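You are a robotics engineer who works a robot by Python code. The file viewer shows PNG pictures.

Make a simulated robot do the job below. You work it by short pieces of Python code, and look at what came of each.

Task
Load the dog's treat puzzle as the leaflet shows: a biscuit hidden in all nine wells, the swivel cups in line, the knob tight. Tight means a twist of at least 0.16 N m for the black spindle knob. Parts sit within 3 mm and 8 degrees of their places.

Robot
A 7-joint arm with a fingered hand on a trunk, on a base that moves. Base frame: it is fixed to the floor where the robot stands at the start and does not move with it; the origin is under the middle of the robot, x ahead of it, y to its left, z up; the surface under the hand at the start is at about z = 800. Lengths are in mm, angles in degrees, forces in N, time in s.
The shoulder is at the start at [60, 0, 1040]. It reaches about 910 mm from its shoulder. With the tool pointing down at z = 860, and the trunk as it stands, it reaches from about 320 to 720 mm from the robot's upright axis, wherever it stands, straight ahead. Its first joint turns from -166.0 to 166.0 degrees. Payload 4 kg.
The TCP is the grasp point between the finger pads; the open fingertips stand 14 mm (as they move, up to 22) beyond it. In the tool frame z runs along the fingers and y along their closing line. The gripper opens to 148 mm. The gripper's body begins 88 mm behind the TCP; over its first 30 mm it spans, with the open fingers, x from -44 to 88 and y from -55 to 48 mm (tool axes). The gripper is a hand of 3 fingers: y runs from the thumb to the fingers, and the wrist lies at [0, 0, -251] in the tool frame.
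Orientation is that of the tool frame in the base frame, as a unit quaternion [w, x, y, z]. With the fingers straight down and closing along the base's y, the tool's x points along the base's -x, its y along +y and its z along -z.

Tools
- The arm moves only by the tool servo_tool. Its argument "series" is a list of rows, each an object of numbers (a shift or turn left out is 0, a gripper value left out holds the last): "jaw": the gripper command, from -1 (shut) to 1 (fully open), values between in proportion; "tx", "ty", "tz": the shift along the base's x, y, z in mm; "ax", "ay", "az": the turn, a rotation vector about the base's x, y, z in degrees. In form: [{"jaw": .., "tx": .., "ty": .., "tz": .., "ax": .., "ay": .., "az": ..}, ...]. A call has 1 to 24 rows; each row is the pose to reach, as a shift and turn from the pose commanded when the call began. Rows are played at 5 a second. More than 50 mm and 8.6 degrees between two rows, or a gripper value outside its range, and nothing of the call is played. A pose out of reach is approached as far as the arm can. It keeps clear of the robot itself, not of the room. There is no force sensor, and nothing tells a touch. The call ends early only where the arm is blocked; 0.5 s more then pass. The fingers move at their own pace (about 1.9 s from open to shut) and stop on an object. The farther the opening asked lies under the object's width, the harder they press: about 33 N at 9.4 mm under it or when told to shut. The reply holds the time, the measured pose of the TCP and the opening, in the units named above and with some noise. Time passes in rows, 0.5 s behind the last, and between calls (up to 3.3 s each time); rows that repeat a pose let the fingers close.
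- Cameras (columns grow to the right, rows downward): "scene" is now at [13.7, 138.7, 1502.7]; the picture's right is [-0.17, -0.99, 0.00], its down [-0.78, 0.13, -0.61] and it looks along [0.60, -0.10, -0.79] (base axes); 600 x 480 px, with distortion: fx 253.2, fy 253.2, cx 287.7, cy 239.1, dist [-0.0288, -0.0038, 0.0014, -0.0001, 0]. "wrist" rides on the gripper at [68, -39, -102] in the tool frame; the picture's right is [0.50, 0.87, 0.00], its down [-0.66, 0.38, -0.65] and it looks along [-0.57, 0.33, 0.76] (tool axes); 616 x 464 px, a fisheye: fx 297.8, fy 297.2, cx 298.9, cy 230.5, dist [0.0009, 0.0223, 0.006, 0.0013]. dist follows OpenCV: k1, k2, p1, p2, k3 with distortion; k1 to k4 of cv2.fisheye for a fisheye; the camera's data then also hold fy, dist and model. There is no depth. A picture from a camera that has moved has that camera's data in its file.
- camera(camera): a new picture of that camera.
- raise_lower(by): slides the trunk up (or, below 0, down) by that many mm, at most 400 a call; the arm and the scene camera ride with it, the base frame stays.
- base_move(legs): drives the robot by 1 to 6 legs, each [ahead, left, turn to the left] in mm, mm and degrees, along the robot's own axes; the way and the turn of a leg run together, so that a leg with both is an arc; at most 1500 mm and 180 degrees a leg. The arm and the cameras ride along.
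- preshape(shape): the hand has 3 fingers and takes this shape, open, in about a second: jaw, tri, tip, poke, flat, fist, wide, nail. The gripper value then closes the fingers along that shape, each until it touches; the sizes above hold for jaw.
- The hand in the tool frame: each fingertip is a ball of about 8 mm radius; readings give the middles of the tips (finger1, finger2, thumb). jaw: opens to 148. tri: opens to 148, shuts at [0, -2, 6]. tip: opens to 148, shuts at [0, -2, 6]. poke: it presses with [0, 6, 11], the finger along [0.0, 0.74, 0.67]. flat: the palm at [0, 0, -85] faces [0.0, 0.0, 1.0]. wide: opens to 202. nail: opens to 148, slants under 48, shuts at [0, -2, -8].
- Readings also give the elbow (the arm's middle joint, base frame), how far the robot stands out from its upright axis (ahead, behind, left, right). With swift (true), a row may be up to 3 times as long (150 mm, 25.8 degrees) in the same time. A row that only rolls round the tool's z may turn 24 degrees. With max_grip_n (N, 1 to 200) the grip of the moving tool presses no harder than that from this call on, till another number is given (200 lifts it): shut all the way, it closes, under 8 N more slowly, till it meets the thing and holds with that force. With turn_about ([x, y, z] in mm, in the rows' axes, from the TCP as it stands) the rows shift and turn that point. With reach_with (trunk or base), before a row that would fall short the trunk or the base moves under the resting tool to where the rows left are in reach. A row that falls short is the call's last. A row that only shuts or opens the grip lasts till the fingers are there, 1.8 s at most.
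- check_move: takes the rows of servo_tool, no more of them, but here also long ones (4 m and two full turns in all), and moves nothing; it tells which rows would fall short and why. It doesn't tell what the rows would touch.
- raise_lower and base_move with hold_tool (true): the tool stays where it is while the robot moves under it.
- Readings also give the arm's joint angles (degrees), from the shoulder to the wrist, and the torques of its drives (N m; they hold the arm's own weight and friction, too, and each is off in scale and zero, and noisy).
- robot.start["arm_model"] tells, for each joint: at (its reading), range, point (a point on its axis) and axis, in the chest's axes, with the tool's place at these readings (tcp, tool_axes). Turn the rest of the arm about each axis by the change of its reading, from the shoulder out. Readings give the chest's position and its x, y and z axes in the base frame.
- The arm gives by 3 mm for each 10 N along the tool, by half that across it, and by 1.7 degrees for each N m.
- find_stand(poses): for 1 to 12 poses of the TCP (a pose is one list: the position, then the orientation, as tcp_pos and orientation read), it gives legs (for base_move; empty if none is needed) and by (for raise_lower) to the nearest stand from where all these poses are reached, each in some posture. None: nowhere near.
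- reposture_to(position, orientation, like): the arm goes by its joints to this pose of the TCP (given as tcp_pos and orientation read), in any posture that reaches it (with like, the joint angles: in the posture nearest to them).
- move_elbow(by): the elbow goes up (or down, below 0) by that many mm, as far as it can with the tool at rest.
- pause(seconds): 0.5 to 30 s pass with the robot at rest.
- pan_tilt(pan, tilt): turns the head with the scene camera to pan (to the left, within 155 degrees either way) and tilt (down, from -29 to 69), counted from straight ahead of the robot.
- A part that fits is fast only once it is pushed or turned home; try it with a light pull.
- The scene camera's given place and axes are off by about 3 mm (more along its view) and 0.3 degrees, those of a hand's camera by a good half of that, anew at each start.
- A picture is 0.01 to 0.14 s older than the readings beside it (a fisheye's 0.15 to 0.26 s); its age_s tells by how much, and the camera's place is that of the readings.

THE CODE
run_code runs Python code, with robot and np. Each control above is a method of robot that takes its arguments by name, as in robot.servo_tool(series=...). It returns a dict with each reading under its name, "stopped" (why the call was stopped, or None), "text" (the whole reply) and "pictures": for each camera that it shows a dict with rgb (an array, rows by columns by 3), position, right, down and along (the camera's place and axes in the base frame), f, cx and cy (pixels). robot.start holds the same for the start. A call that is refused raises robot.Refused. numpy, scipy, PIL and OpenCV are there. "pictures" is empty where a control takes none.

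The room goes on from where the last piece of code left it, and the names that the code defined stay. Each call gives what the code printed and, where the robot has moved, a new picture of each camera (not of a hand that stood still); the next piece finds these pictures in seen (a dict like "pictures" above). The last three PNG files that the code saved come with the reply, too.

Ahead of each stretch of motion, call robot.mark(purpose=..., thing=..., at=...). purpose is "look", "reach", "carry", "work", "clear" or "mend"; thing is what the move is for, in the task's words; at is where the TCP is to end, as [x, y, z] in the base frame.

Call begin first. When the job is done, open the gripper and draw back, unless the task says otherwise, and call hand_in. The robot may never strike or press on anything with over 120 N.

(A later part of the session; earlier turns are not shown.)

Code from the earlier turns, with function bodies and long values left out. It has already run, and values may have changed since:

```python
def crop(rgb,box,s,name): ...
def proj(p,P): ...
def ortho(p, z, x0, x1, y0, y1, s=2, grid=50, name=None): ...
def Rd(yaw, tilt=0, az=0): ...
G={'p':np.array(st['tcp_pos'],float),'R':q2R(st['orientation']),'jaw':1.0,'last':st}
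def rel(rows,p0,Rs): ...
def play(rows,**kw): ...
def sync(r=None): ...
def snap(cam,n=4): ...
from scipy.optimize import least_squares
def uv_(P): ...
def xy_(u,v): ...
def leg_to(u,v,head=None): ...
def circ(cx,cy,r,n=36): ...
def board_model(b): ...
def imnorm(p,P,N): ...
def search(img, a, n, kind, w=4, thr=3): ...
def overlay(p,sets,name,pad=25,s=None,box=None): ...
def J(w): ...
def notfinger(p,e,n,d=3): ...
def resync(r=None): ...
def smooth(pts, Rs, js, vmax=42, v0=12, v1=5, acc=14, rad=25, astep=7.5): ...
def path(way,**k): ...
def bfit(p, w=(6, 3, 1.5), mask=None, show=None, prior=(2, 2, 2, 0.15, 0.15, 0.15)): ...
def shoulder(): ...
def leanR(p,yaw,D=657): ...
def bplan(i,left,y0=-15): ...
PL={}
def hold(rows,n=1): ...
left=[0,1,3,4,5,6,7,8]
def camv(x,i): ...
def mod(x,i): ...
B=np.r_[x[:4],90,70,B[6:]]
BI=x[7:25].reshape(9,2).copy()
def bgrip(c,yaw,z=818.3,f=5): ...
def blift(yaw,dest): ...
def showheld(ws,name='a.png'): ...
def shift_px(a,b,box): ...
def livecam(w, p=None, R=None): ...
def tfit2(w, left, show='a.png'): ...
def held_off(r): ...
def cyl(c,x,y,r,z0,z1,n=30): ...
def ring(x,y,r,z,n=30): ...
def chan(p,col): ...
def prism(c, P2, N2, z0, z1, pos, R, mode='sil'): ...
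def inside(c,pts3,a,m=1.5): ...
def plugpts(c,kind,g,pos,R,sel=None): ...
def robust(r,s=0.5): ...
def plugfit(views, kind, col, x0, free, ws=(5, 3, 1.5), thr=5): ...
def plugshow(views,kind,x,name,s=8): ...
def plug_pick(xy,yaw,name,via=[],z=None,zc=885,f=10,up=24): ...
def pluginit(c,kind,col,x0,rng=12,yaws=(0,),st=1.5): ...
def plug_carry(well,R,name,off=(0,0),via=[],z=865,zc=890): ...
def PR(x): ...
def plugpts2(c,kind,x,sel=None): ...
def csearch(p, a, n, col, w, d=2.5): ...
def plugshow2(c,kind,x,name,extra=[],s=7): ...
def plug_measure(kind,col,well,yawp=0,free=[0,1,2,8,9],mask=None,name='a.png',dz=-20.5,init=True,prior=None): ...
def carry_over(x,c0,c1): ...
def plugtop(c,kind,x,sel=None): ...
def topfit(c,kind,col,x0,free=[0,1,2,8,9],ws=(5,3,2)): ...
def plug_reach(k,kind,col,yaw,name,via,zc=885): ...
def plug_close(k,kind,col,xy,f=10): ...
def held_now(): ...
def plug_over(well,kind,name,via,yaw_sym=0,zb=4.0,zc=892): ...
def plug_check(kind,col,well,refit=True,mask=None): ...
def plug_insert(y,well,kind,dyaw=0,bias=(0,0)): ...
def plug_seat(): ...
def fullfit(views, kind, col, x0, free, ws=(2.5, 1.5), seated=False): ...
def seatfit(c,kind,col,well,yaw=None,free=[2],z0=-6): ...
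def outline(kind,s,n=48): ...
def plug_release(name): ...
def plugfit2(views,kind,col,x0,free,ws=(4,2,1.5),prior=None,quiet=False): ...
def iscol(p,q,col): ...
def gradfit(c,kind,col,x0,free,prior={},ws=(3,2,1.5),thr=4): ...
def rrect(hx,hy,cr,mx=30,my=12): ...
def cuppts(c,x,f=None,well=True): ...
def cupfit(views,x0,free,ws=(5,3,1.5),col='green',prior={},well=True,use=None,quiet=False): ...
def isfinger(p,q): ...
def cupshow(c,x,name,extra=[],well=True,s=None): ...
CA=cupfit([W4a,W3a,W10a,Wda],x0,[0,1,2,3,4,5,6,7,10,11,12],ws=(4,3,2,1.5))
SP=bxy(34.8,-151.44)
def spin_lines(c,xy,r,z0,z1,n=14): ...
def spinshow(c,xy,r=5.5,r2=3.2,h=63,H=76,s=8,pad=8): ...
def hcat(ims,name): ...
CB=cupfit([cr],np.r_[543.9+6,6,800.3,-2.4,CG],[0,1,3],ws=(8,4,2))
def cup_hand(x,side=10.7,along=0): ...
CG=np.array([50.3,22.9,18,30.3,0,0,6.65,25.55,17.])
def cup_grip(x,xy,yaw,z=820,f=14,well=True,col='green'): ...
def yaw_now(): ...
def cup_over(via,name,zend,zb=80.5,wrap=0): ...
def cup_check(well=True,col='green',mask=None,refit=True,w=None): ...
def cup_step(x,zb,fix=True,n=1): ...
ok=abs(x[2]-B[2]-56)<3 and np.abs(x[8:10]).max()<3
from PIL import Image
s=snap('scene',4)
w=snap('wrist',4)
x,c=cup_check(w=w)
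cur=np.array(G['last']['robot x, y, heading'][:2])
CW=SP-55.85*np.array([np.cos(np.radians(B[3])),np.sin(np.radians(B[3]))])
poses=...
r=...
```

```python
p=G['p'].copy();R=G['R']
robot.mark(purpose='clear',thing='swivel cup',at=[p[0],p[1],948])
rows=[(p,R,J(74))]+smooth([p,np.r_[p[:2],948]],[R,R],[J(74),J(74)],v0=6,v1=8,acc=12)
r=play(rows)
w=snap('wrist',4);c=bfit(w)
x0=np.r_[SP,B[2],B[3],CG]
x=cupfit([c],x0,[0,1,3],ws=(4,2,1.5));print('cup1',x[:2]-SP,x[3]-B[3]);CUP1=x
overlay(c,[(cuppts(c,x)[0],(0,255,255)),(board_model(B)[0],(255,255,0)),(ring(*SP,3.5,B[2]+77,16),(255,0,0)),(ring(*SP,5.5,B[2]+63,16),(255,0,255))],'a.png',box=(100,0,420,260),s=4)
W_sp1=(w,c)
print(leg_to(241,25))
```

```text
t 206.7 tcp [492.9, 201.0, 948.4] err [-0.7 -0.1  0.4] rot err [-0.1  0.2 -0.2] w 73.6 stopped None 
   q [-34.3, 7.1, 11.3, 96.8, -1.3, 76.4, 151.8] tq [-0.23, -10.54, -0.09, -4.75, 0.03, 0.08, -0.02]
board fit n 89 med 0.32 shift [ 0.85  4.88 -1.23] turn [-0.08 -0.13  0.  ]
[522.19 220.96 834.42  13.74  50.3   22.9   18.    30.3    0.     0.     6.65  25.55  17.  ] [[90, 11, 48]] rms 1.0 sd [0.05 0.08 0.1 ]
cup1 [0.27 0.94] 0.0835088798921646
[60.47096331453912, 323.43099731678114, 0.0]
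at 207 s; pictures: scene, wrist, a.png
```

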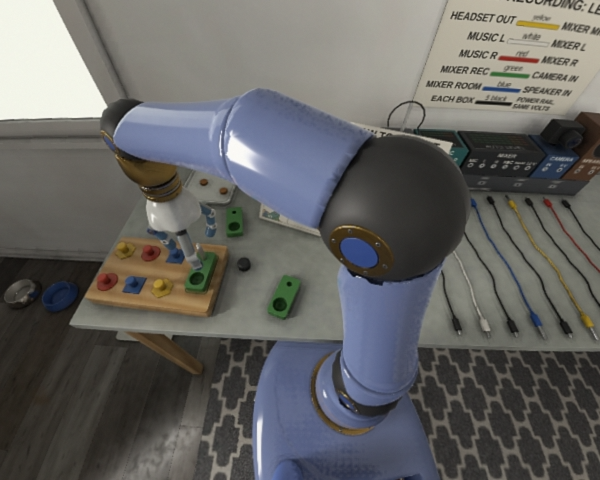

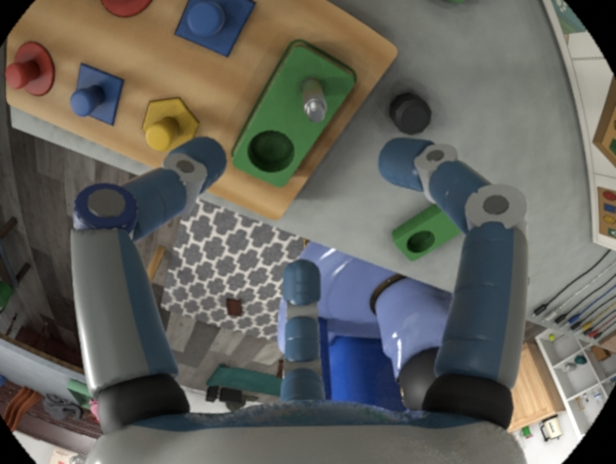

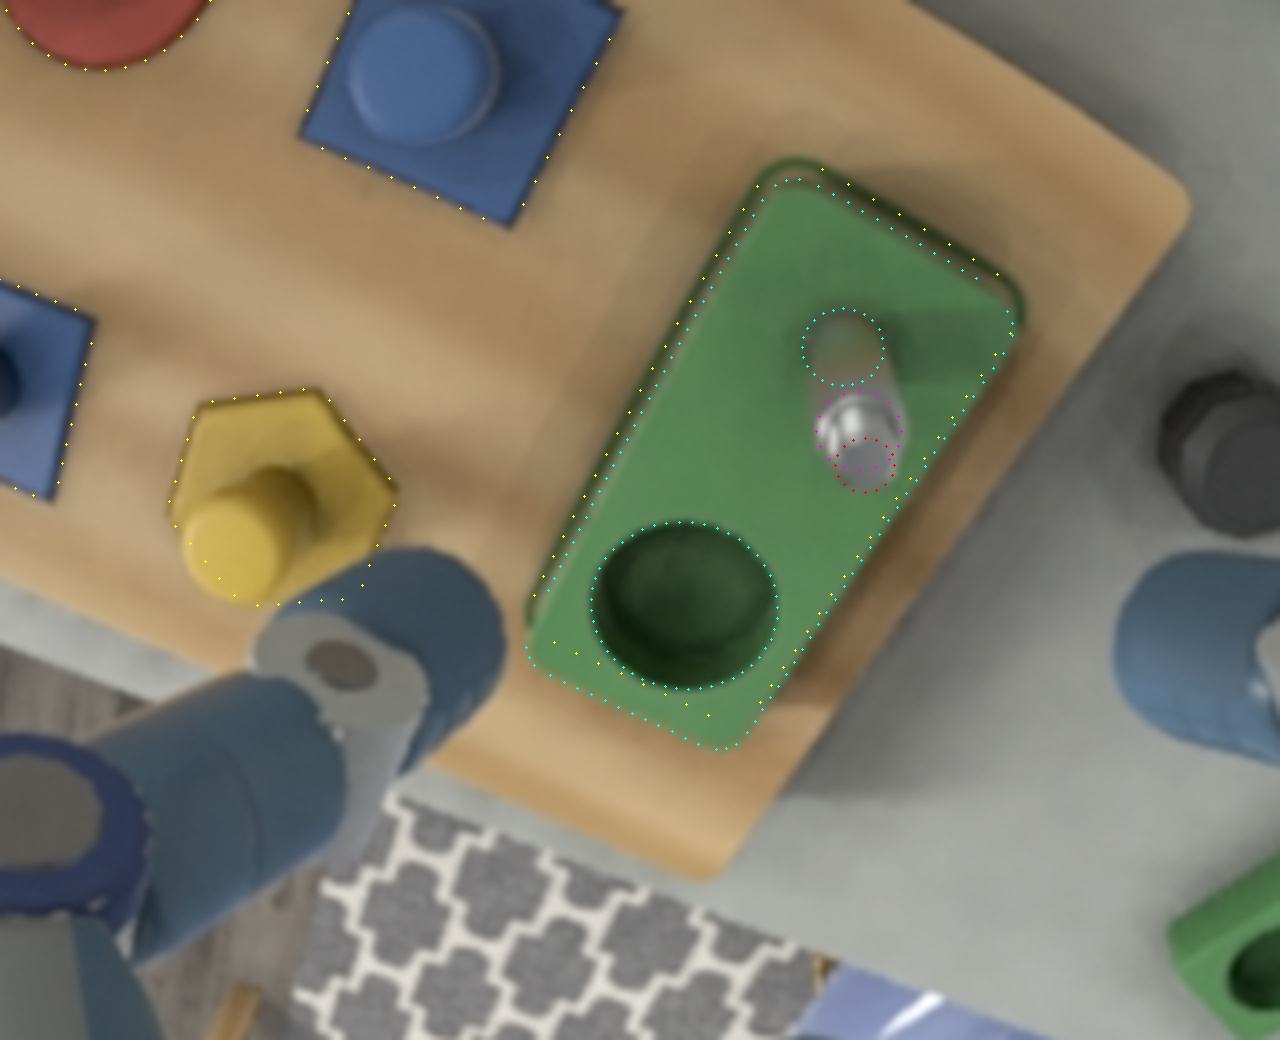

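```python
robot.mark(purpose='reach',thing='biscuit',at=[*BI[4],819])
L=leg_to(241,25);r=robot.base_move(legs=[L]);print(r['text'])
sync(r);resync(r)
print(uv_(np.array(r['robot x, y, heading'][:2])) if True else '', shoulder())
w=snap('wrist',4);c=bfit(w);print('hand off',c['position']-livecam(w)['position'])
overlay(c,[(board_model(B)[0],(255,255,0))],'a.png',box=(0,0,616,464),s=2)
for i in left:
    print(i,BI[i],bplan(i,left,-165))
```

```text
clock: 209.1
tcp_pos: [385.9, 510.2, 947.8]
orientation: [0.001, 0.993, 0.119, -0.002]
gripper_width: 73.6
shape: jaw
fingertips: [[39.6, 23.1, 6.4], [-38.8, 22.3, 6.2], [0.5, -45.3, 5.3]]
joint angles: [-34.3, 7.2, 11.3, 96.8, -1.3, 76.4, 151.8]
joint torques: [-0.04, -11.6, -0.14, -4.06, 0.18, -0.08, -0.07]
elbow: [306.7, 199.6, 1235.2]
trunk travel left (down, up): [-340.0, 250.0]
robot x, y, heading: [225.8, 98.8, 29.6]
stands out: [449.0, 323.0, 358.0, 303.0]
chest position: [226.4, 98.8, 910.8]
chest axes: [[0.8694, 0.494, -0.0002], [-0.494, 0.8694, 0.0001], [0.0002, 0.0, 1.0]]
head pan, tilt: [-9.6, 52.4]
commanded [386.26 511.81 952.3 ] measured [385.9, 510.2, 947.8]
[[245.   26.8]] [278.56 128.44 905.19]
board fit n 84 med 0.23 shift [ 1.37  4.57 -1.08] turn [ 0.01 -0.03  0.09]
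hand off [ 1.39  2.42 -5.63]
0 [735.74 421.55] (np.float64(-2.599398942041999), np.int64(-135), np.float64(3.0), np.float64(-2.0), 27, array([-0.8, -1.4, 26.1]))
3 [793.48 326.41] (np.float64(3.570300999541288), np.int64(-165), np.float64(0.0), np.float64(0.0), 30, array([ 4.2,  3.5, 40.5]))
4 [809.43 410.99] (np.float64(3.62), np.int64(-165), np.float64(0.0), np.float64(0.0), 36, array([ 7.2, 14.7, 39.8]))
at 209 s; pictures: scene, wrist, a.png
```

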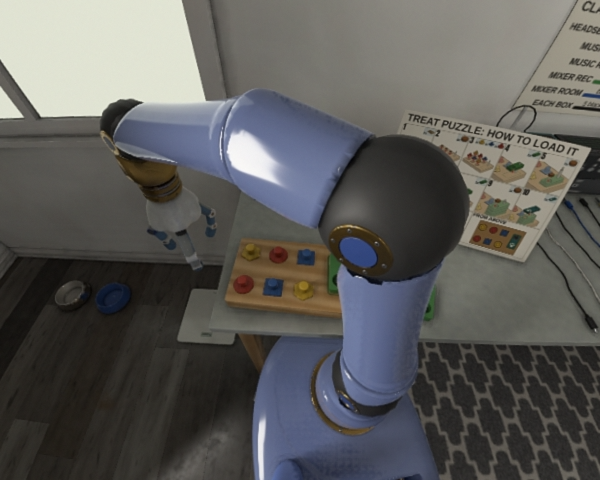

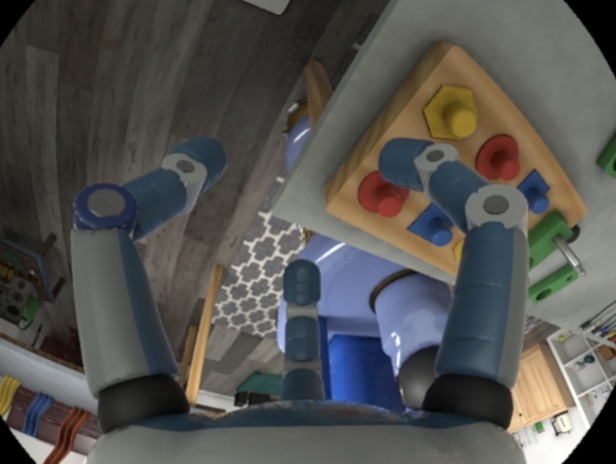

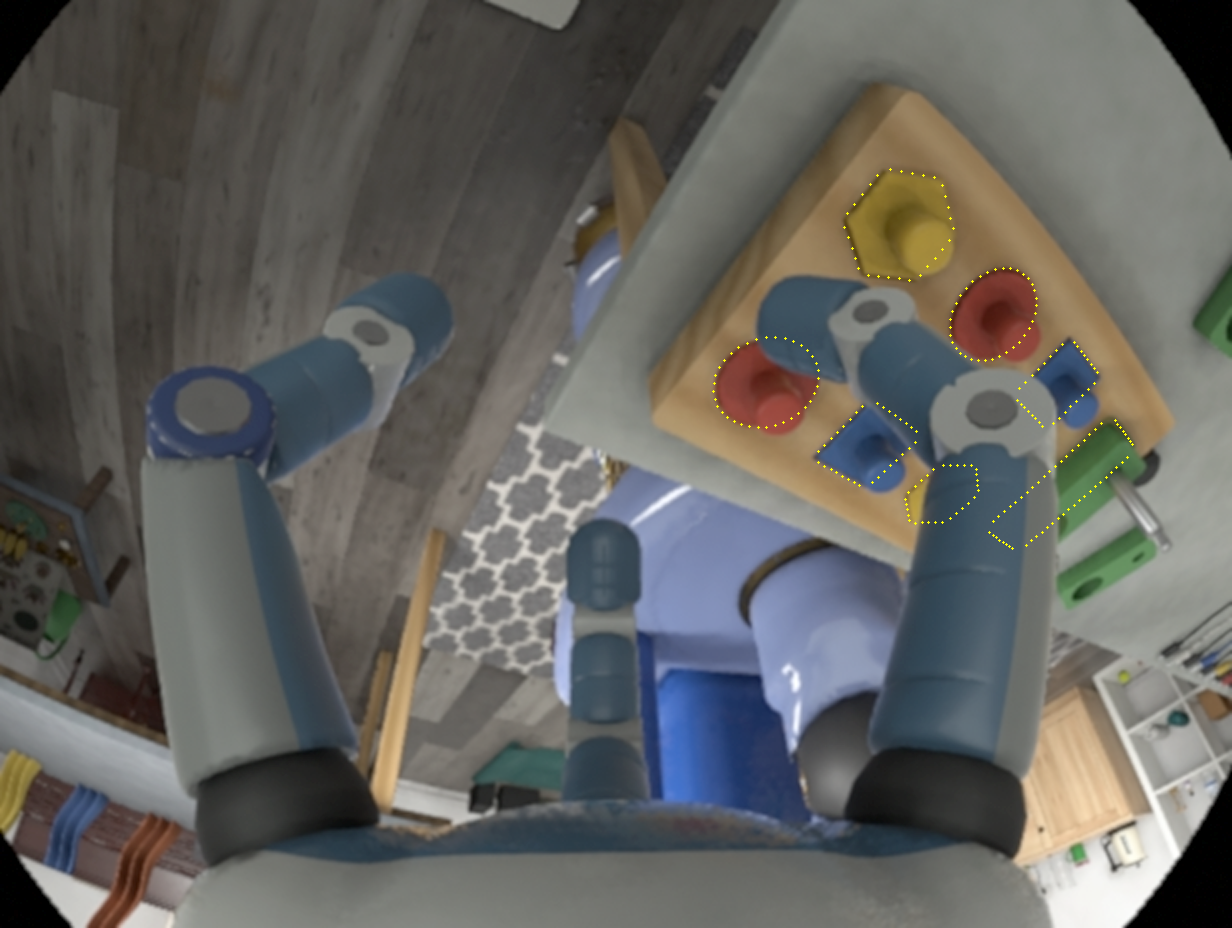

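```python
G['p']=G['p']+[0,0.3,0]
def to_biscuit(i,via=[],zh=833):
    s,yaw,dx,dy,w,cl=PL[i];c=BI[i]+[dx,dy];p=np.array(via[-1][0]) if via else G['p'].copy()
    robot.mark(purpose='reach',thing='biscuit',at=[*c,819])
    d=(c-p[:2])/np.linalg.norm(c-p[:2]);a=np.r_[c-d*22,zh+26];e=np.r_[c,zh]
    return play(hold(path(via+[(a,leanR(a,yaw,654),J(w)),(e,leanR(e,yaw,658),J(w))],rad=18),2))
PL[4]=bplan(4,left,-165)
r=to_biscuit(4)
w=snap('wrist',4);d=tfit2(w,left)
```

```text
t 212.4 tcp [809.1, 410.6, 833.1] err [-0.3 -0.4  0.1] rot err [ 0.1  0.  -0.2] w 34.6 stopped None 
   q [0.3, 48.7, -3.1, 51.6, 2.4, 79.7, 102.1] tq [-0.42, -21.66, -0.58, -4.01, 0.04, -0.09, 0.05]
hand is off the commanded place by [ 2.79  1.64 -0.55] 95
at 212 s; pictures: scene, wrist, a.png
```

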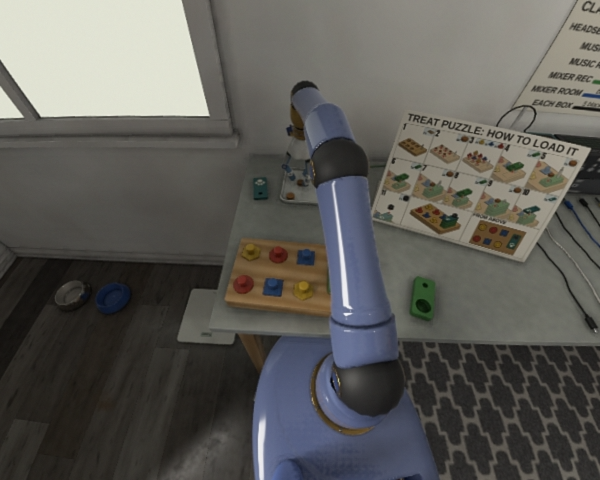

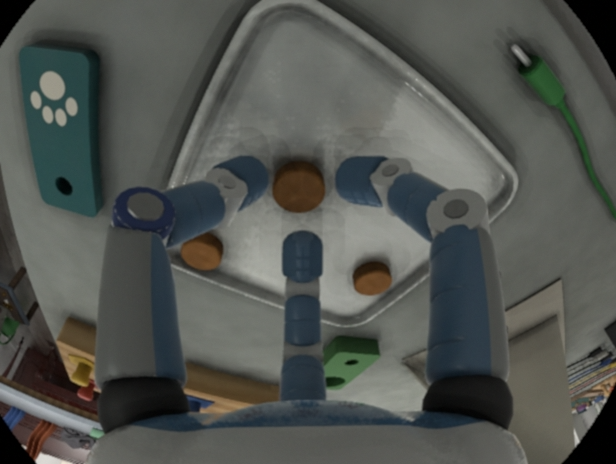

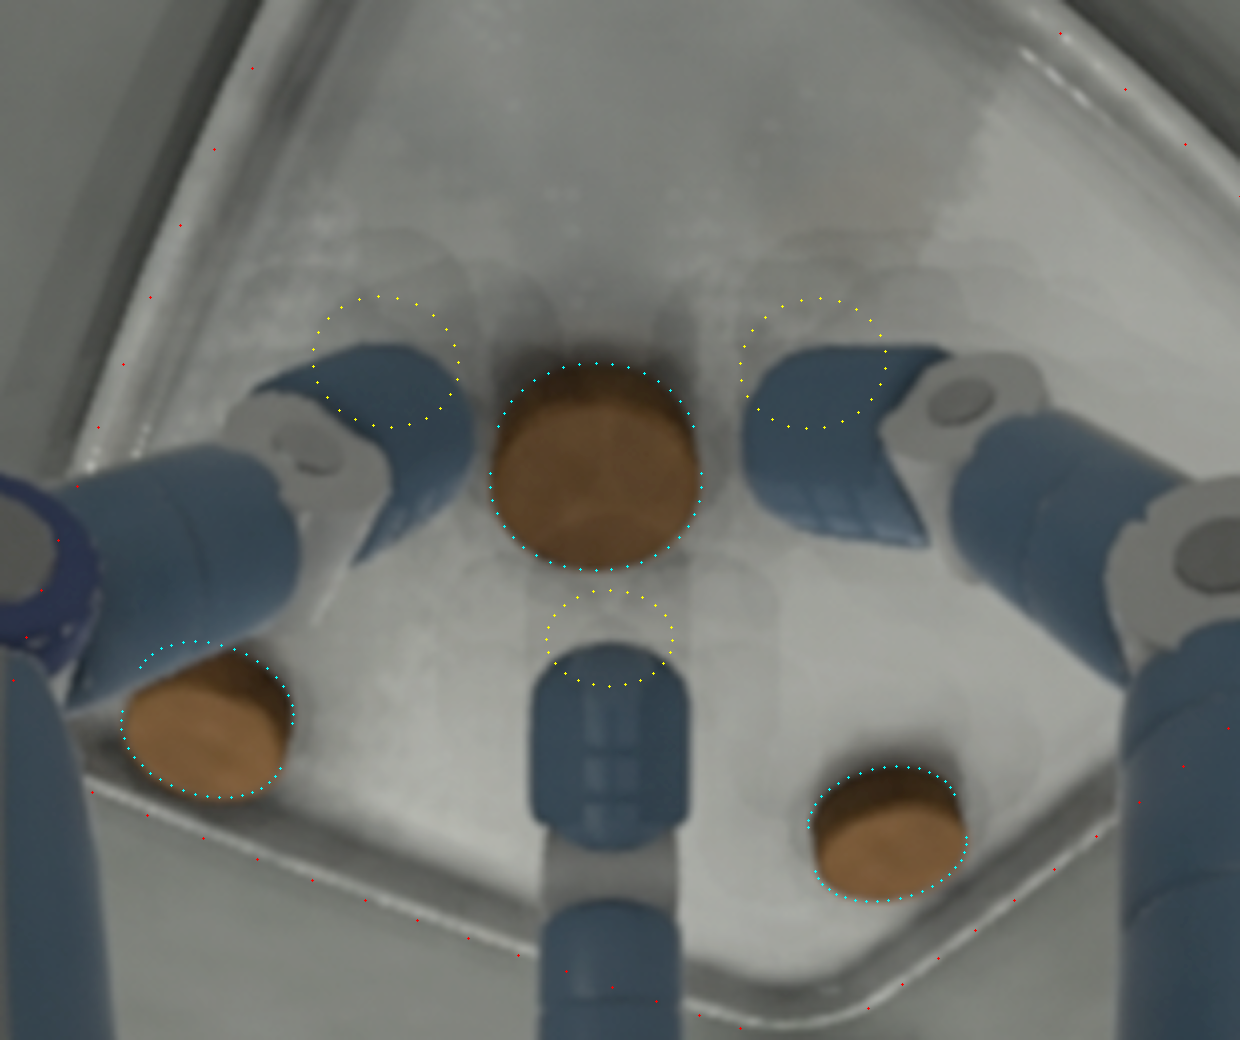

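```python
W_lid1=(w,d.copy(),G['p'].copy(),G['R'])
cl=livecam(w);cl['position']=cl['position']+d;C_lid1=cl
r=bgrip(BI[4]-d[:2],PL[4][1],z=818.3)
r,Wl=blift(PL[4][1],[*CW,868]);showheld([Wl]);off=held_off(r)
ortho(cl,808.5,680,820,480,590,s=7,grid=20,name='b.png');
```

```text
t 214.0 tcp [806.7, 409.0, 819.8] err [ 0.1 -0.3  1.5] rot err [ 0.2 -0.1 -0.2] w 20.1 stopped None 
   q [0.1, 48.2, -3.2, 55.0, 2.6, 76.7, 102.1] tq [0.35, -19.56, -0.74, -3.82, -0.16, 0.22, -0.05]
[[16.2, 10.0, 5.6], [-17.2, 10.2, 6.3], [-0.1, -16.8, 6.1]]
t 215.1 tcp [806.3, 408.7, 844.5] err [-0.3 -0.6  0.2] rot err [ 0.1 -0.1 -0.2] w 19.0 stopped None 
   q [0.1, 47.7, -3.4, 51.6, 2.6, 80.7, 102.2] tq [-0.03, -20.33, -0.5, -4.44, 0.11, 0.07, 0.03]
[[16.0, 10.1, 7.0], [-15.6, 8.8, 5.7], [0.0, -15.3, 5.6]]
centre [0.51 2.12] radius 19.423618491187558
at 215 s; pictures: scene, wrist, a.png, b.png
```

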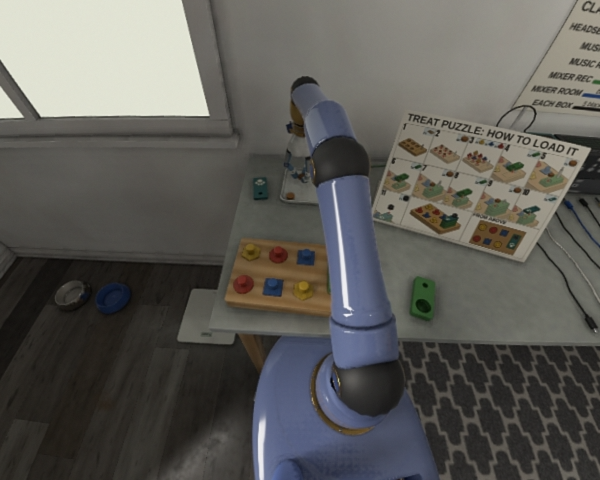

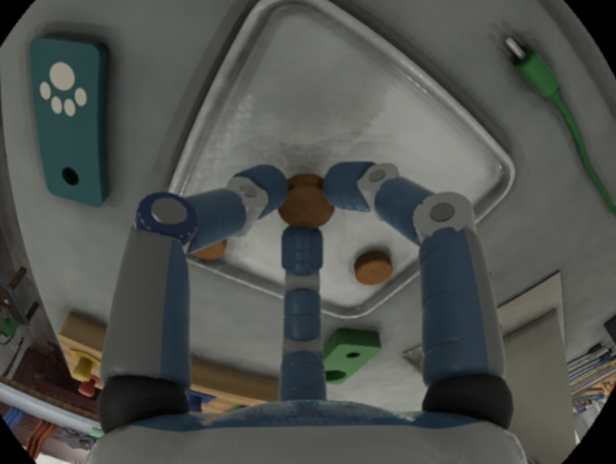

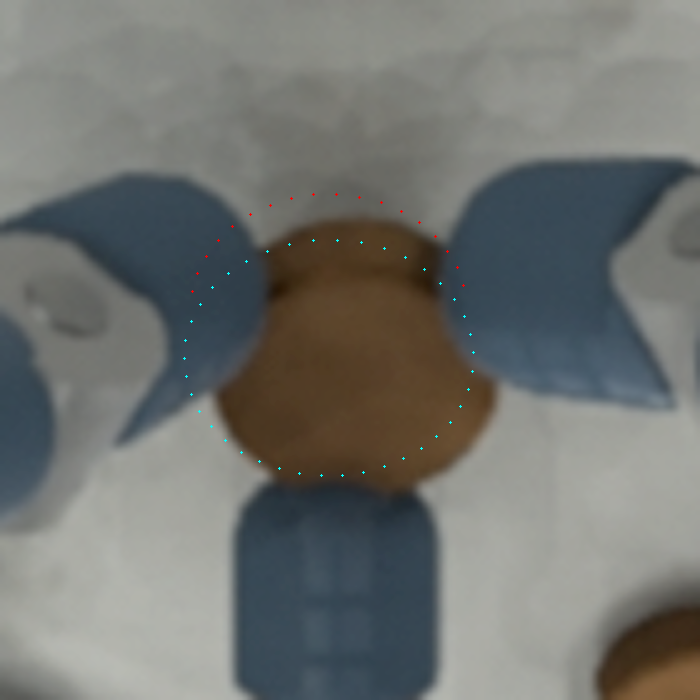

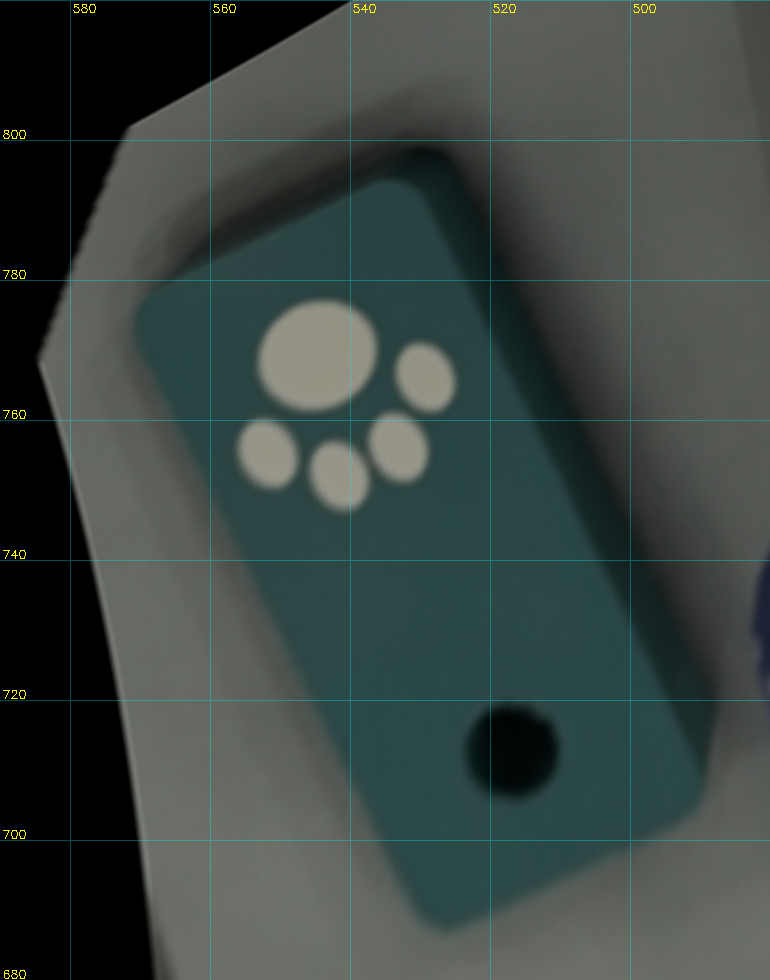

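```python
left.remove(4)
def wellxy(x): a=np.radians(x[3]);return x[:2]-(x[7]+x[11])*np.array([np.cos(a),np.sin(a)])
def b_over(xy,top,off,yaw=-182,bias=(2,2.5),zc=942,zh=30):
    R=Rd(yaw);q=np.r_[xy-np.array(bias),top+zh]-R.apply([off[0],off[1],0]);p=G['p'];d=(q-p)[:2];L=np.linalg.norm(d);d/=L;y0=yaw_now();y0=yaw+(y0-yaw+180)%360-180
    a=np.r_[p[:2]+d*70,p[2]+45];b=np.r_[q[:2]-d*150,zc];e=np.r_[q[:2],zc]
    way=[(a,leanR(a,y0+(yaw-y0)*.2,652)),(b,Rd(y0+(yaw-y0)*.7)),(e,R),(q,R)]
    return play(hold(path(way,rad=22,v1=3,acc=12),2))
def b_check(xcup,off,name='a.png'):
    w=snap('wrist',4);c=bfit(w,w=(8,4,1.5));d=c['position']-livecam(w)['position']
    x=cupfit([c],xcup,[0,1,3],ws=(4,2,1.5),quiet=True);print('hand off',d,'cup',x[:2]-SP,x[3]-B[3],G['obs'][0][2].sum())
    bc=G['p']+d+G['R'].apply([off[0],off[1],0]);print('biscuit - well',bc[:2]-wellxy(x),'tcp over top',bc[2]-x[2]-x[6])
    overlay(c,[(cuppts(c,x)[0],(0,255,255)),(board_model(B)[0],(255,255,0)),(ring(*bc[:2],12.85,x[2]+x[6],24),(255,0,0))],name,box=(130,20,470,300),s=3)
    return wellxy(x)-bc[:2],d,x
off=(0.3,2.3)
r=b_over(wellxy(CUP1),852.4,off)
e,d,x=b_check(CUP1,off)
```

```text
t 218.6 tcp [466.8, 207.7, 882.6] err [1.1 0.2 0.2] rot err [-0.  -0.1  0.2] w 19.6 stopped None 
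   q [-0.8, -24.6, -5.3, 138.7, -2.5, 65.7, 118.4] tq [0.02, -2.27, 0.02, -4.31, 0.06, 0.04, -0.01]
board fit n 72 med 0.17 shift [1.26 3.67 0.5 ] turn [-0.03 -0.13 -0.08]
hand off [1.69 3.06 0.99] cup [0.63 0.68] 0.27207007385096027 76
biscuit - well [-0.71  0.99] tcp over top 30.97167632777314
at 219 s; pictures: scene, wrist, a.png
```

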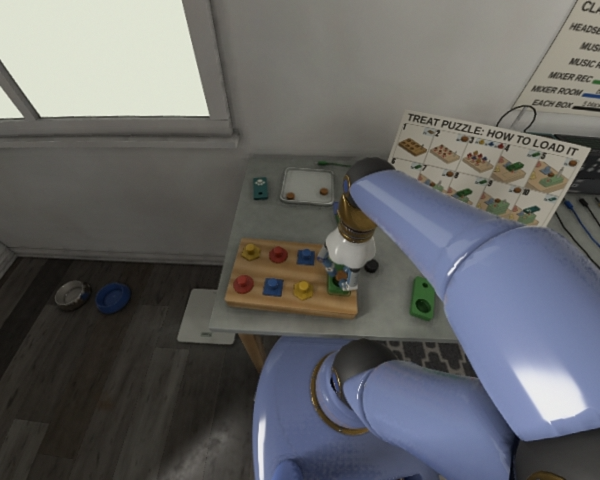

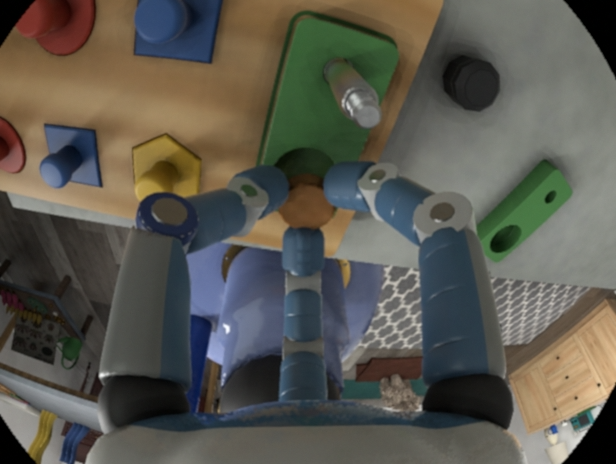

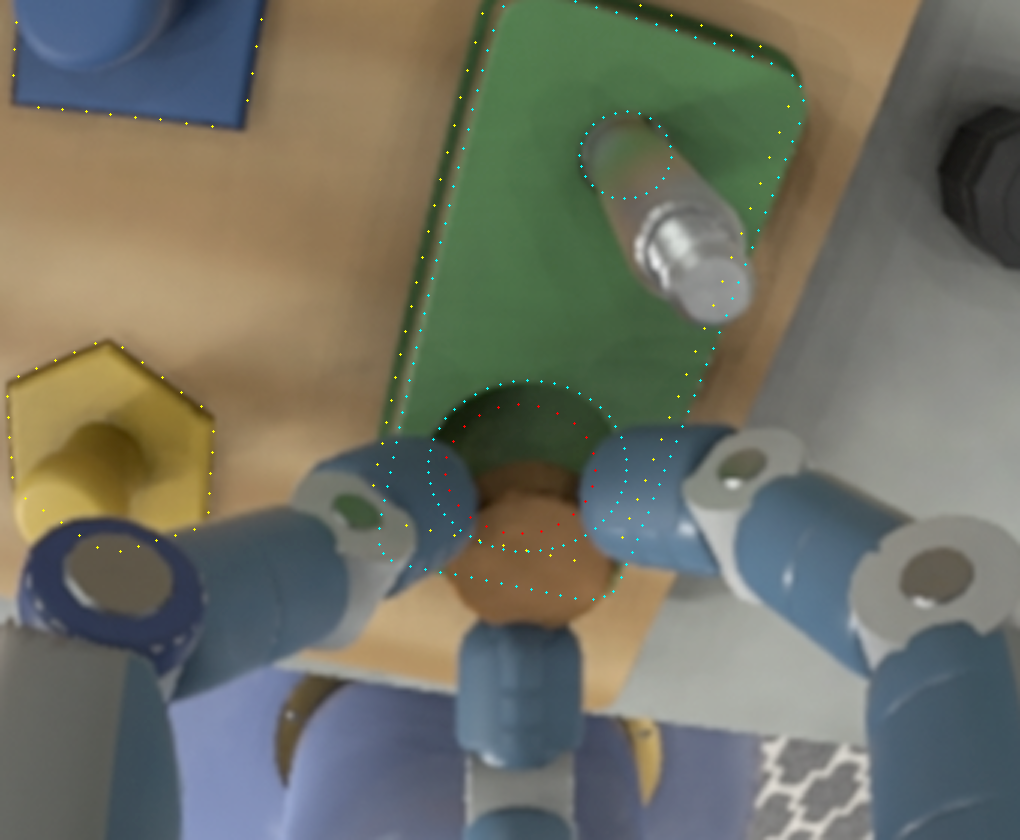

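```python
W_k1=snap('wrist',4);C_k1=bfit(W_k1,w=(8,4,1.5))
def b_drop(e,dz,w=33):
    p=G['p'];R=G['R'];q=p+np.r_[e,dz]
    rows=smooth([p,q],[R,R],[-1,-1],v0=6,v1=2,acc=4)+[(q,R,-1),(q,R,J(w))]
    r=play(rows);w=snap('wrist',3);crop(w,(200,100,400,280),s=5,name='a.png') if False else Image.fromarray(w['rgb'][100:280,200:400]).resize((1000,900),Image.BICUBIC).save('a.png');return w
w=b_drop(e,-14.8)
print(CA,CB)
xb=cupfit([C_k1],np.r_[543.7,8.2,800.4,-2.4,CG],[0,1,3],ws=(10,6,3,1.5));cupshow(C_k1,xb,'b.png',s=6);
```

```text
board fit n 71 med 0.21 shift [1.26 3.68 0.4 ] turn [-0.02 -0.12 -0.08]
t 220.7 tcp [467.6, 206.6, 867.7] err [1.2 0.1 0.1] rot err [-0.  -0.1  0.2] w 33.0 stopped None 
   q [-0.5, -23.7, -5.7, 140.7, -2.7, 62.6, 117.9] tq [-0.11, -1.85, -0.23, -4.21, 0.07, 0.03, -0.03]
[713.01 243.89 799.36  27.54  50.33  23.21  17.97  30.7    0.     0.     5.81  25.7   16.65] [543.67   8.18 800.3   -2.42  49.6   22.4   18.    30.     0.     0.     6.    26.    17.  ]
[543.69   6.44 800.4   -3.23  50.3   22.9   18.    30.3    0.     0.     6.65  25.55  17.  ] [[87, 24, 48]] rms 0.6 sd [0.06 0.1  0.14]
at 221 s; pictures: scene, wrist, a.png, b.png
```

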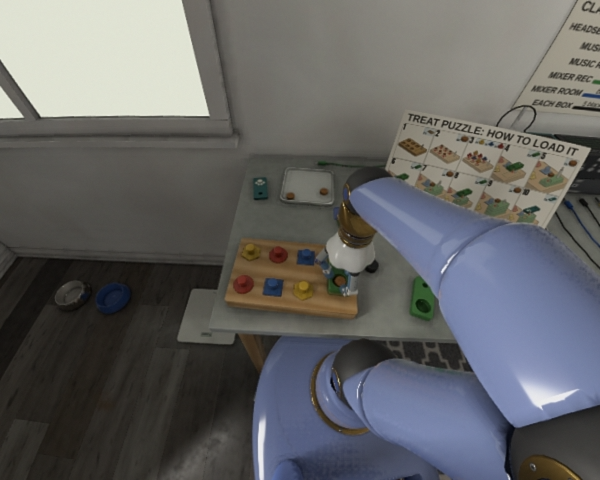

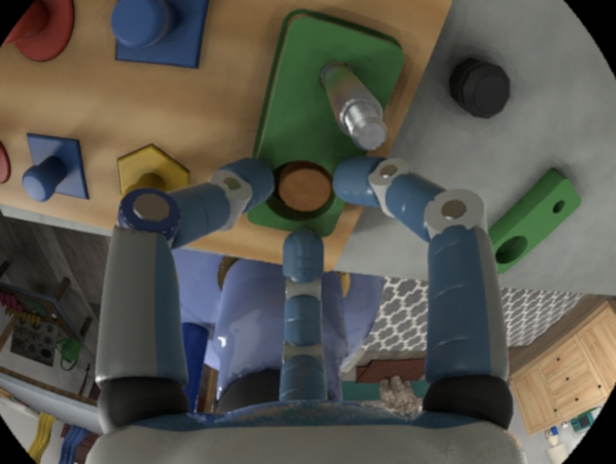

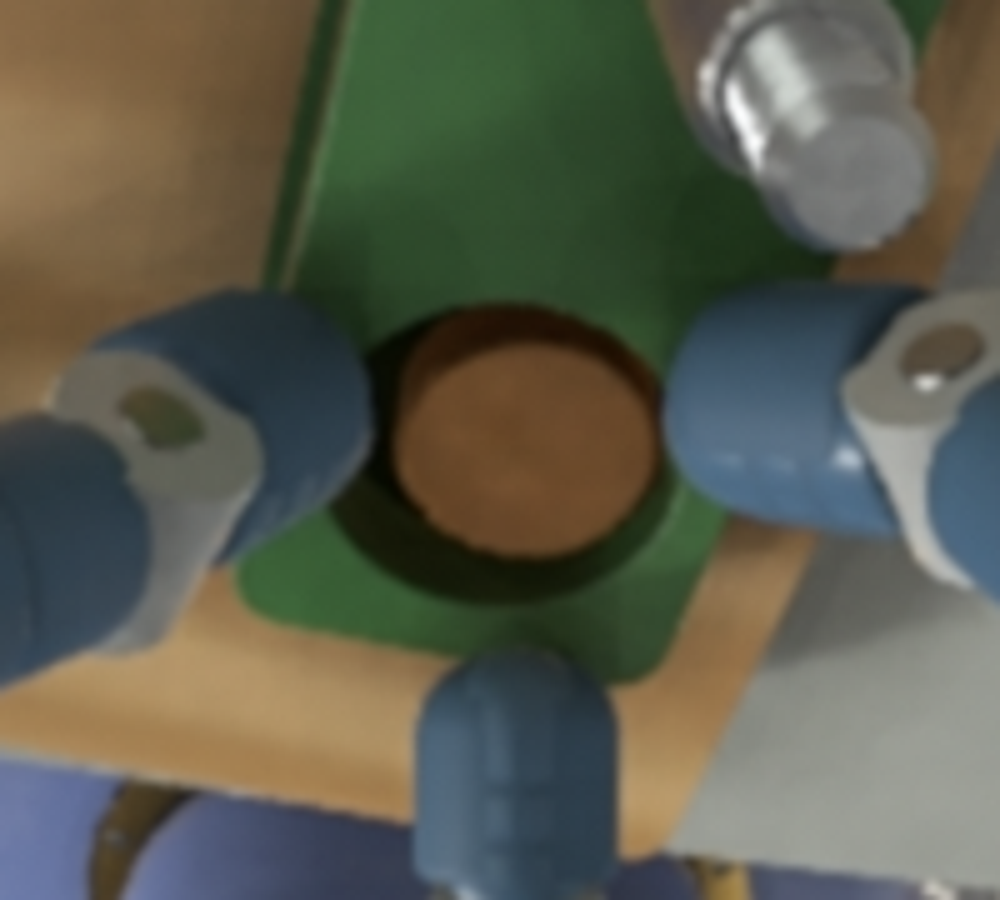

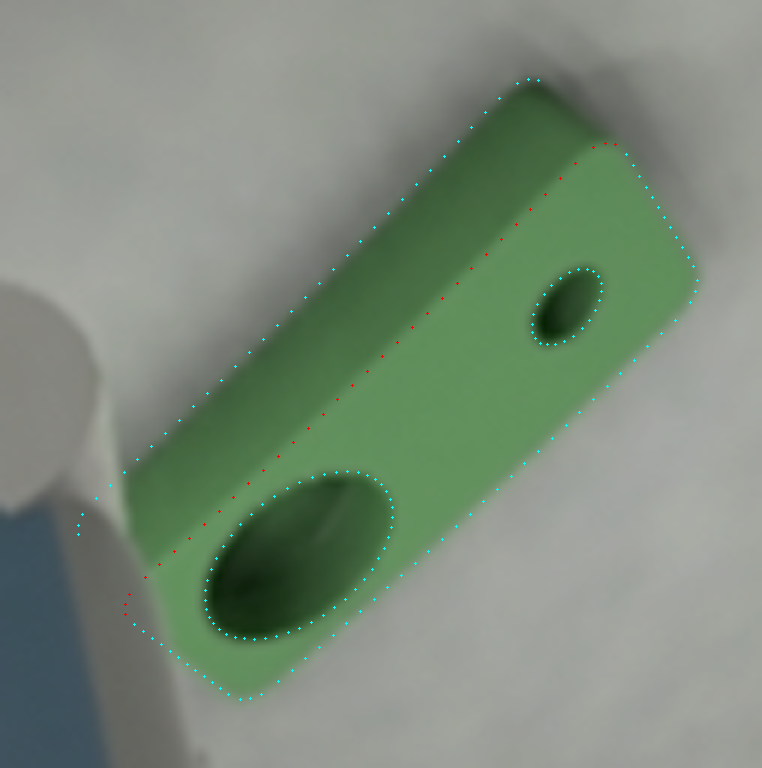

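```python
def bdepth(w,c,xy,z0,name=None):
    y=np.r_[xy,z0]
    for ww in(8,4,2):
        P,N=circ(y[0],y[1],12.85,40);P=np.c_[P,np.full(40,y[2])];N=np.c_[N,np.zeros(40)];a,n=imnorm(c,P,N)
        e,ok=search(c['rgb'][...,0].astype(float),a,n,1,ww,4) if False else search(-c['rgb'][...,0].astype(float),a,n,0,ww,4);ok&=notfinger(c,e,n)
        def res(y):
            P=np.c_[circ(y[0],y[1],12.85,40)[0],np.full(40,y[2])];return (((proj(c,P)-e)*n).sum(1))[ok]
        y=least_squares(res,y,loss='cauchy',f_scale=.5).x
    P=np.c_[circ(y[0],y[1],12.85,40)[0],np.full(40,y[2])]
    if name: overlay(c,[(P,(0,255,255))],name,s=10)
    return y,ok.sum()
c=bfit(w,w=(8,4,1.5));print(bdepth(w,c,wellxy(CUP1),847,'b.png'))
xy,yaw=cup_hand(xb,side=10.7);a=np.radians(xb[3]);xy=xy-1.0*np.array([np.cos(a),np.sin(a)])-[1.7,2.6];print(xy,yaw)
robot.mark(purpose='reach',thing='swivel cup',at=[*xy,818])
p=G['p'].copy();R=Rd(yaw)
r=play(hold(path([(p+[0,-4,26],G['R'],J(42)),(np.r_[xy[0]-4,xy[1]+25,886],R,J(78)),(np.r_[xy,862],R,J(78))],rad=18),2))
w=snap('wrist',4);c=livecam(w);x=cupfit([c],xb+np.r_[-1.7,-2.6,np.zeros(11)],[0,1,2,3],ws=(10,6,3,1.5));cupshow(c,x,'a.png');print(cup_hand(x))
```

```text
board fit n 60 med 0.21 shift [1.21 3.08 0.95] turn [ 0.   -0.2  -0.24]
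(array([464.58, 202.65, 843.31]), np.int64(40))
[510.13  -5.07] -183.23040610014104
t 223.0 tcp [510.3, -6.4, 861.0] err [ 0.2 -1.3 -1. ] rot err [-0.1  0.  -0.1] w 77.5 stopped None 
   q [10.5, -15.4, -42.2, 132.0, -12.0, 60.1, 77.4] tq [0.13, -2.94, 0.99, -3.91, 0.0, -0.07, 0.02]
[541.5    7.19 800.29  -2.45  50.3   22.9   18.    30.3    0.     0.     6.65  25.55  17.  ] [[82, 24, 48]] rms 0.8 sd [0.07 0.04 0.12 0.06]
(array([510.77,  -2.21]), np.float64(-182.44620649430246))
at 223 s; pictures: scene, wrist, b.png, a.png
```

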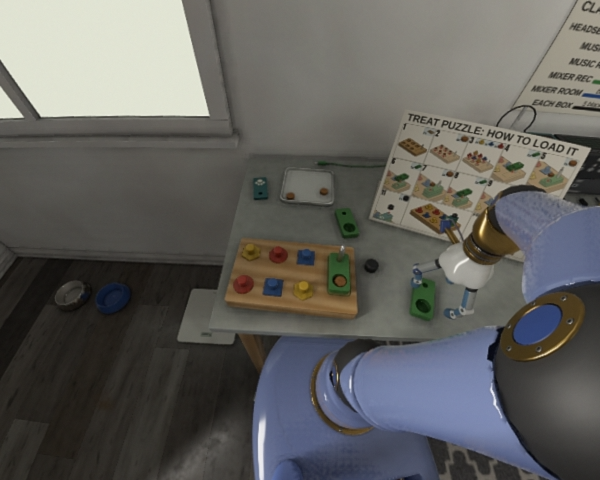

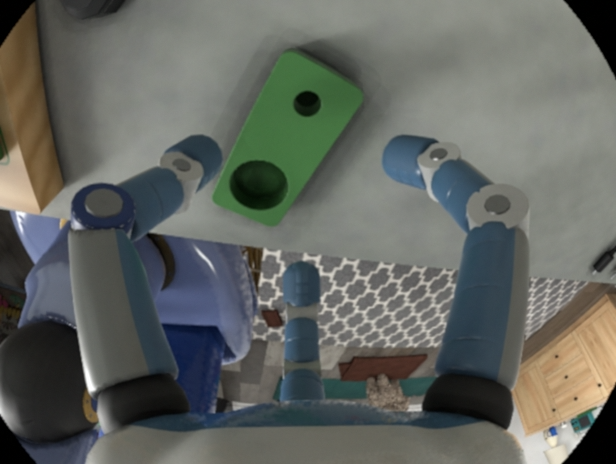

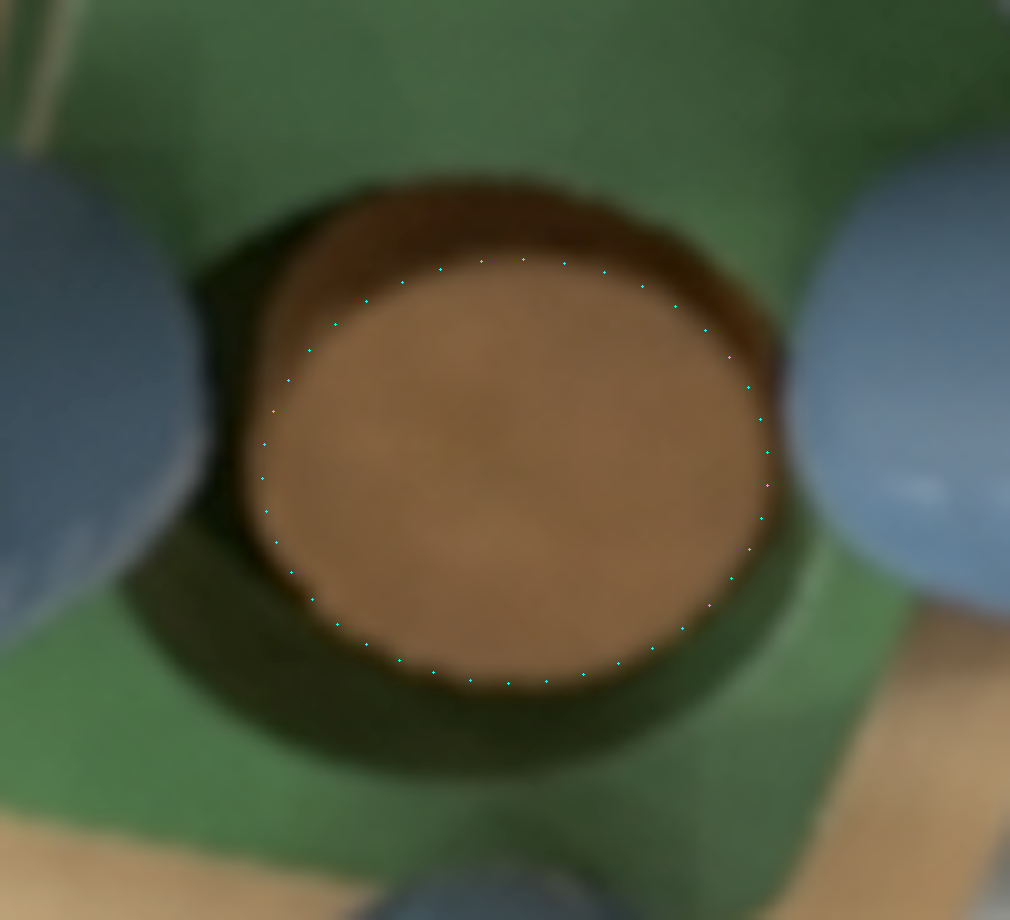

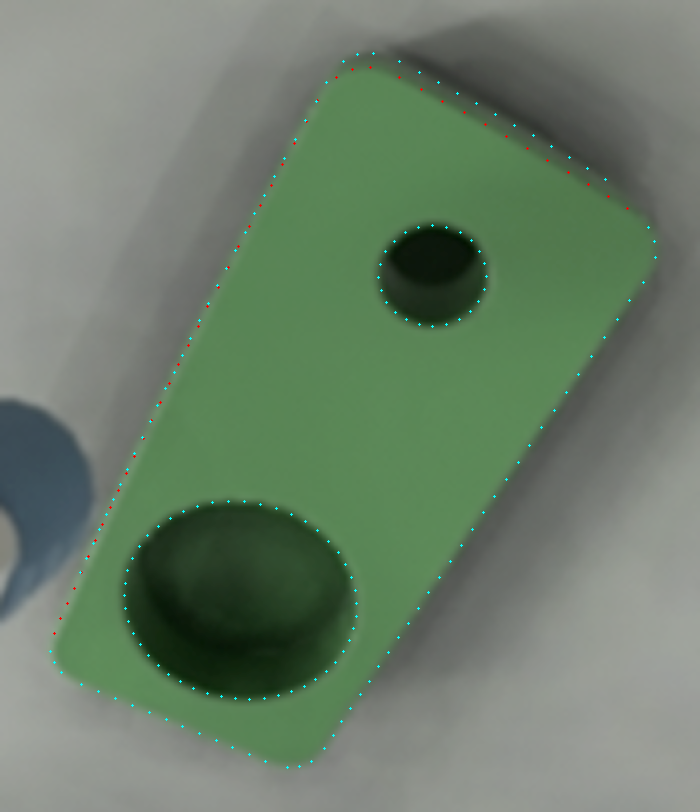

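```python
xy,yaw=cup_hand(x,side=10.7);a=np.radians(x[3]);xy=xy-1.0*np.array([np.cos(a),np.sin(a)])
y=cup_grip(x,xy,yaw,z=818,f=6)
```

```text
t 225.6 tcp [510.0, -3.5, 817.5] err [ 0.2 -1.3 -0.5] rot err [0.  0.  0.2] w 57.2 stopped None 
   q [9.8, -10.1, -45.1, 137.1, -9.4, 50.5, 73.6] tq [0.02, -2.85, 0.69, -4.04, 0.07, 0.02, -0.01]
[[29.2, 19.5, 5.6], [-28.4, 19.4, 4.7], [0.5, -38.3, 5.8]]
[541.64   5.05 800.7   -1.89  50.3   22.9   18.    30.3    0.     0.     6.65  25.55  17.  ] [[42, 24, 48]] rms 0.73 sd [0.07 0.05 0.09 0.06]
[541.5    4.97 800.4   -1.97  50.3   22.9   18.    30.3    0.09   0.23   6.65  25.55  17.  ] [[42, 24, 48]] rms 0.72 sd [0.1  0.07 0.18 0.07 0.19 0.12]
at 226 s; pictures: scene, wrist, a.png
```

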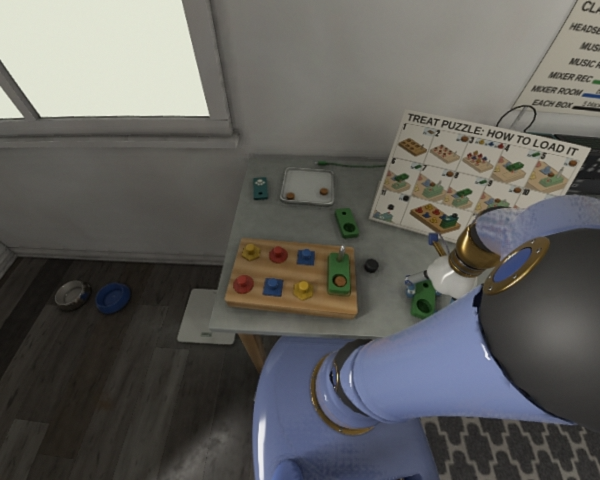

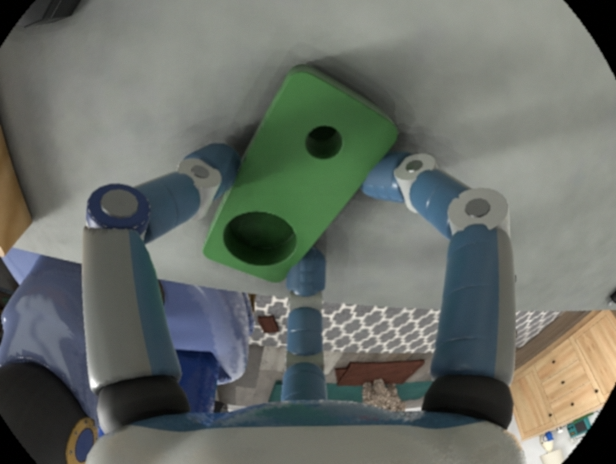

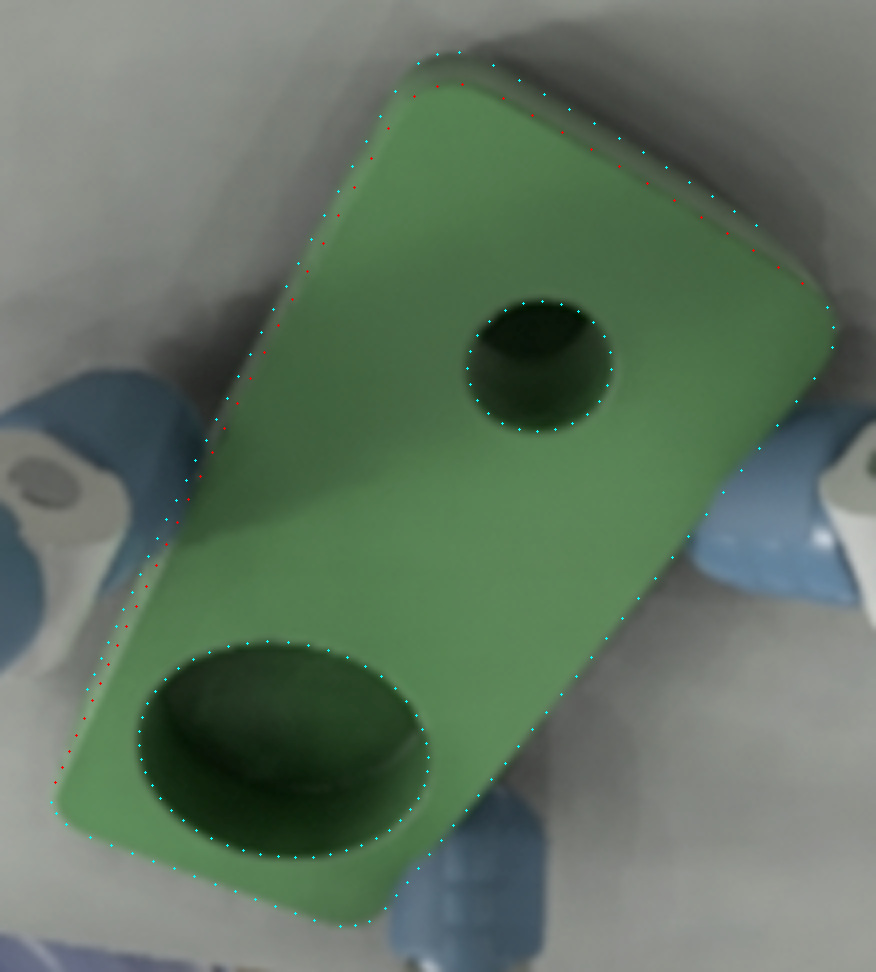

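```python
def cup_over(via,name,zend,zb=80.5,wrap=0,bias=(0,0,0),fr=None):
    x=held_now();dy=(B[3]-x[3]+180)%360-180+wrap;y0=yaw_now();R=Rd(y0+dy)
    off=(R*G['R'].inv()).apply(x[:3]-G['p']);q=np.r_[SP,B[2]+zb]-off-np.array(bias)
    robot.mark(purpose='carry',thing=name,at=[q[0],q[1],zend]);print('yaw',y0,'->',y0+dy)
    fr=fr or [(i+1)/(len(via)+1) for i in range(len(via))]
    way=[(v,Rd(y0+dy*f)) for f,v in zip(fr,via)];d=q[:2]-np.array(way[-1][0])[:2];d/=np.linalg.norm(d)
    way+=[(np.r_[q[:2]-d*10,q[2]+16],R),(q,R)]
    return play(hold(path(way,rad=35,v0=4,v1=1.5,acc=10),2))
p=G['p'].copy()
r=cup_over([p+[0,0,50],np.r_[500,110,948]],'swivel cup',869,zb=81.5,bias=(1.7,3,1),fr=[0,.7])
x,c=cup_check()
```

```text
yaw 177.55379350569757 -> 193.17954694123023
t 228.5 tcp [493.0, 199.4, 933.6] err [ 1.4 -2.2  1.1] rot err [-0.1 -0.1 -0.1] w 55.7 stopped None 
   q [-2.0, -22.9, -9.2, 128.2, -3.8, 74.5, 101.0] tq [0.24, -3.21, -0.14, -4.47, 0.17, -0.02, -0.1]
board fit n 86 med 0.3 shift [2.3  4.83 0.03] turn [-0.03 -0.15  0.02]
carried [ 1.01 -1.84] 82.1 yaw -0.1 [-0.21  0.02] hand off [2.31 1.62 1.51]
refit   [ 0.49 -1.76] 82.4 yaw -1.4 [-0.24  0.18] 81
at 229 s; pictures: scene, wrist, a.png
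```

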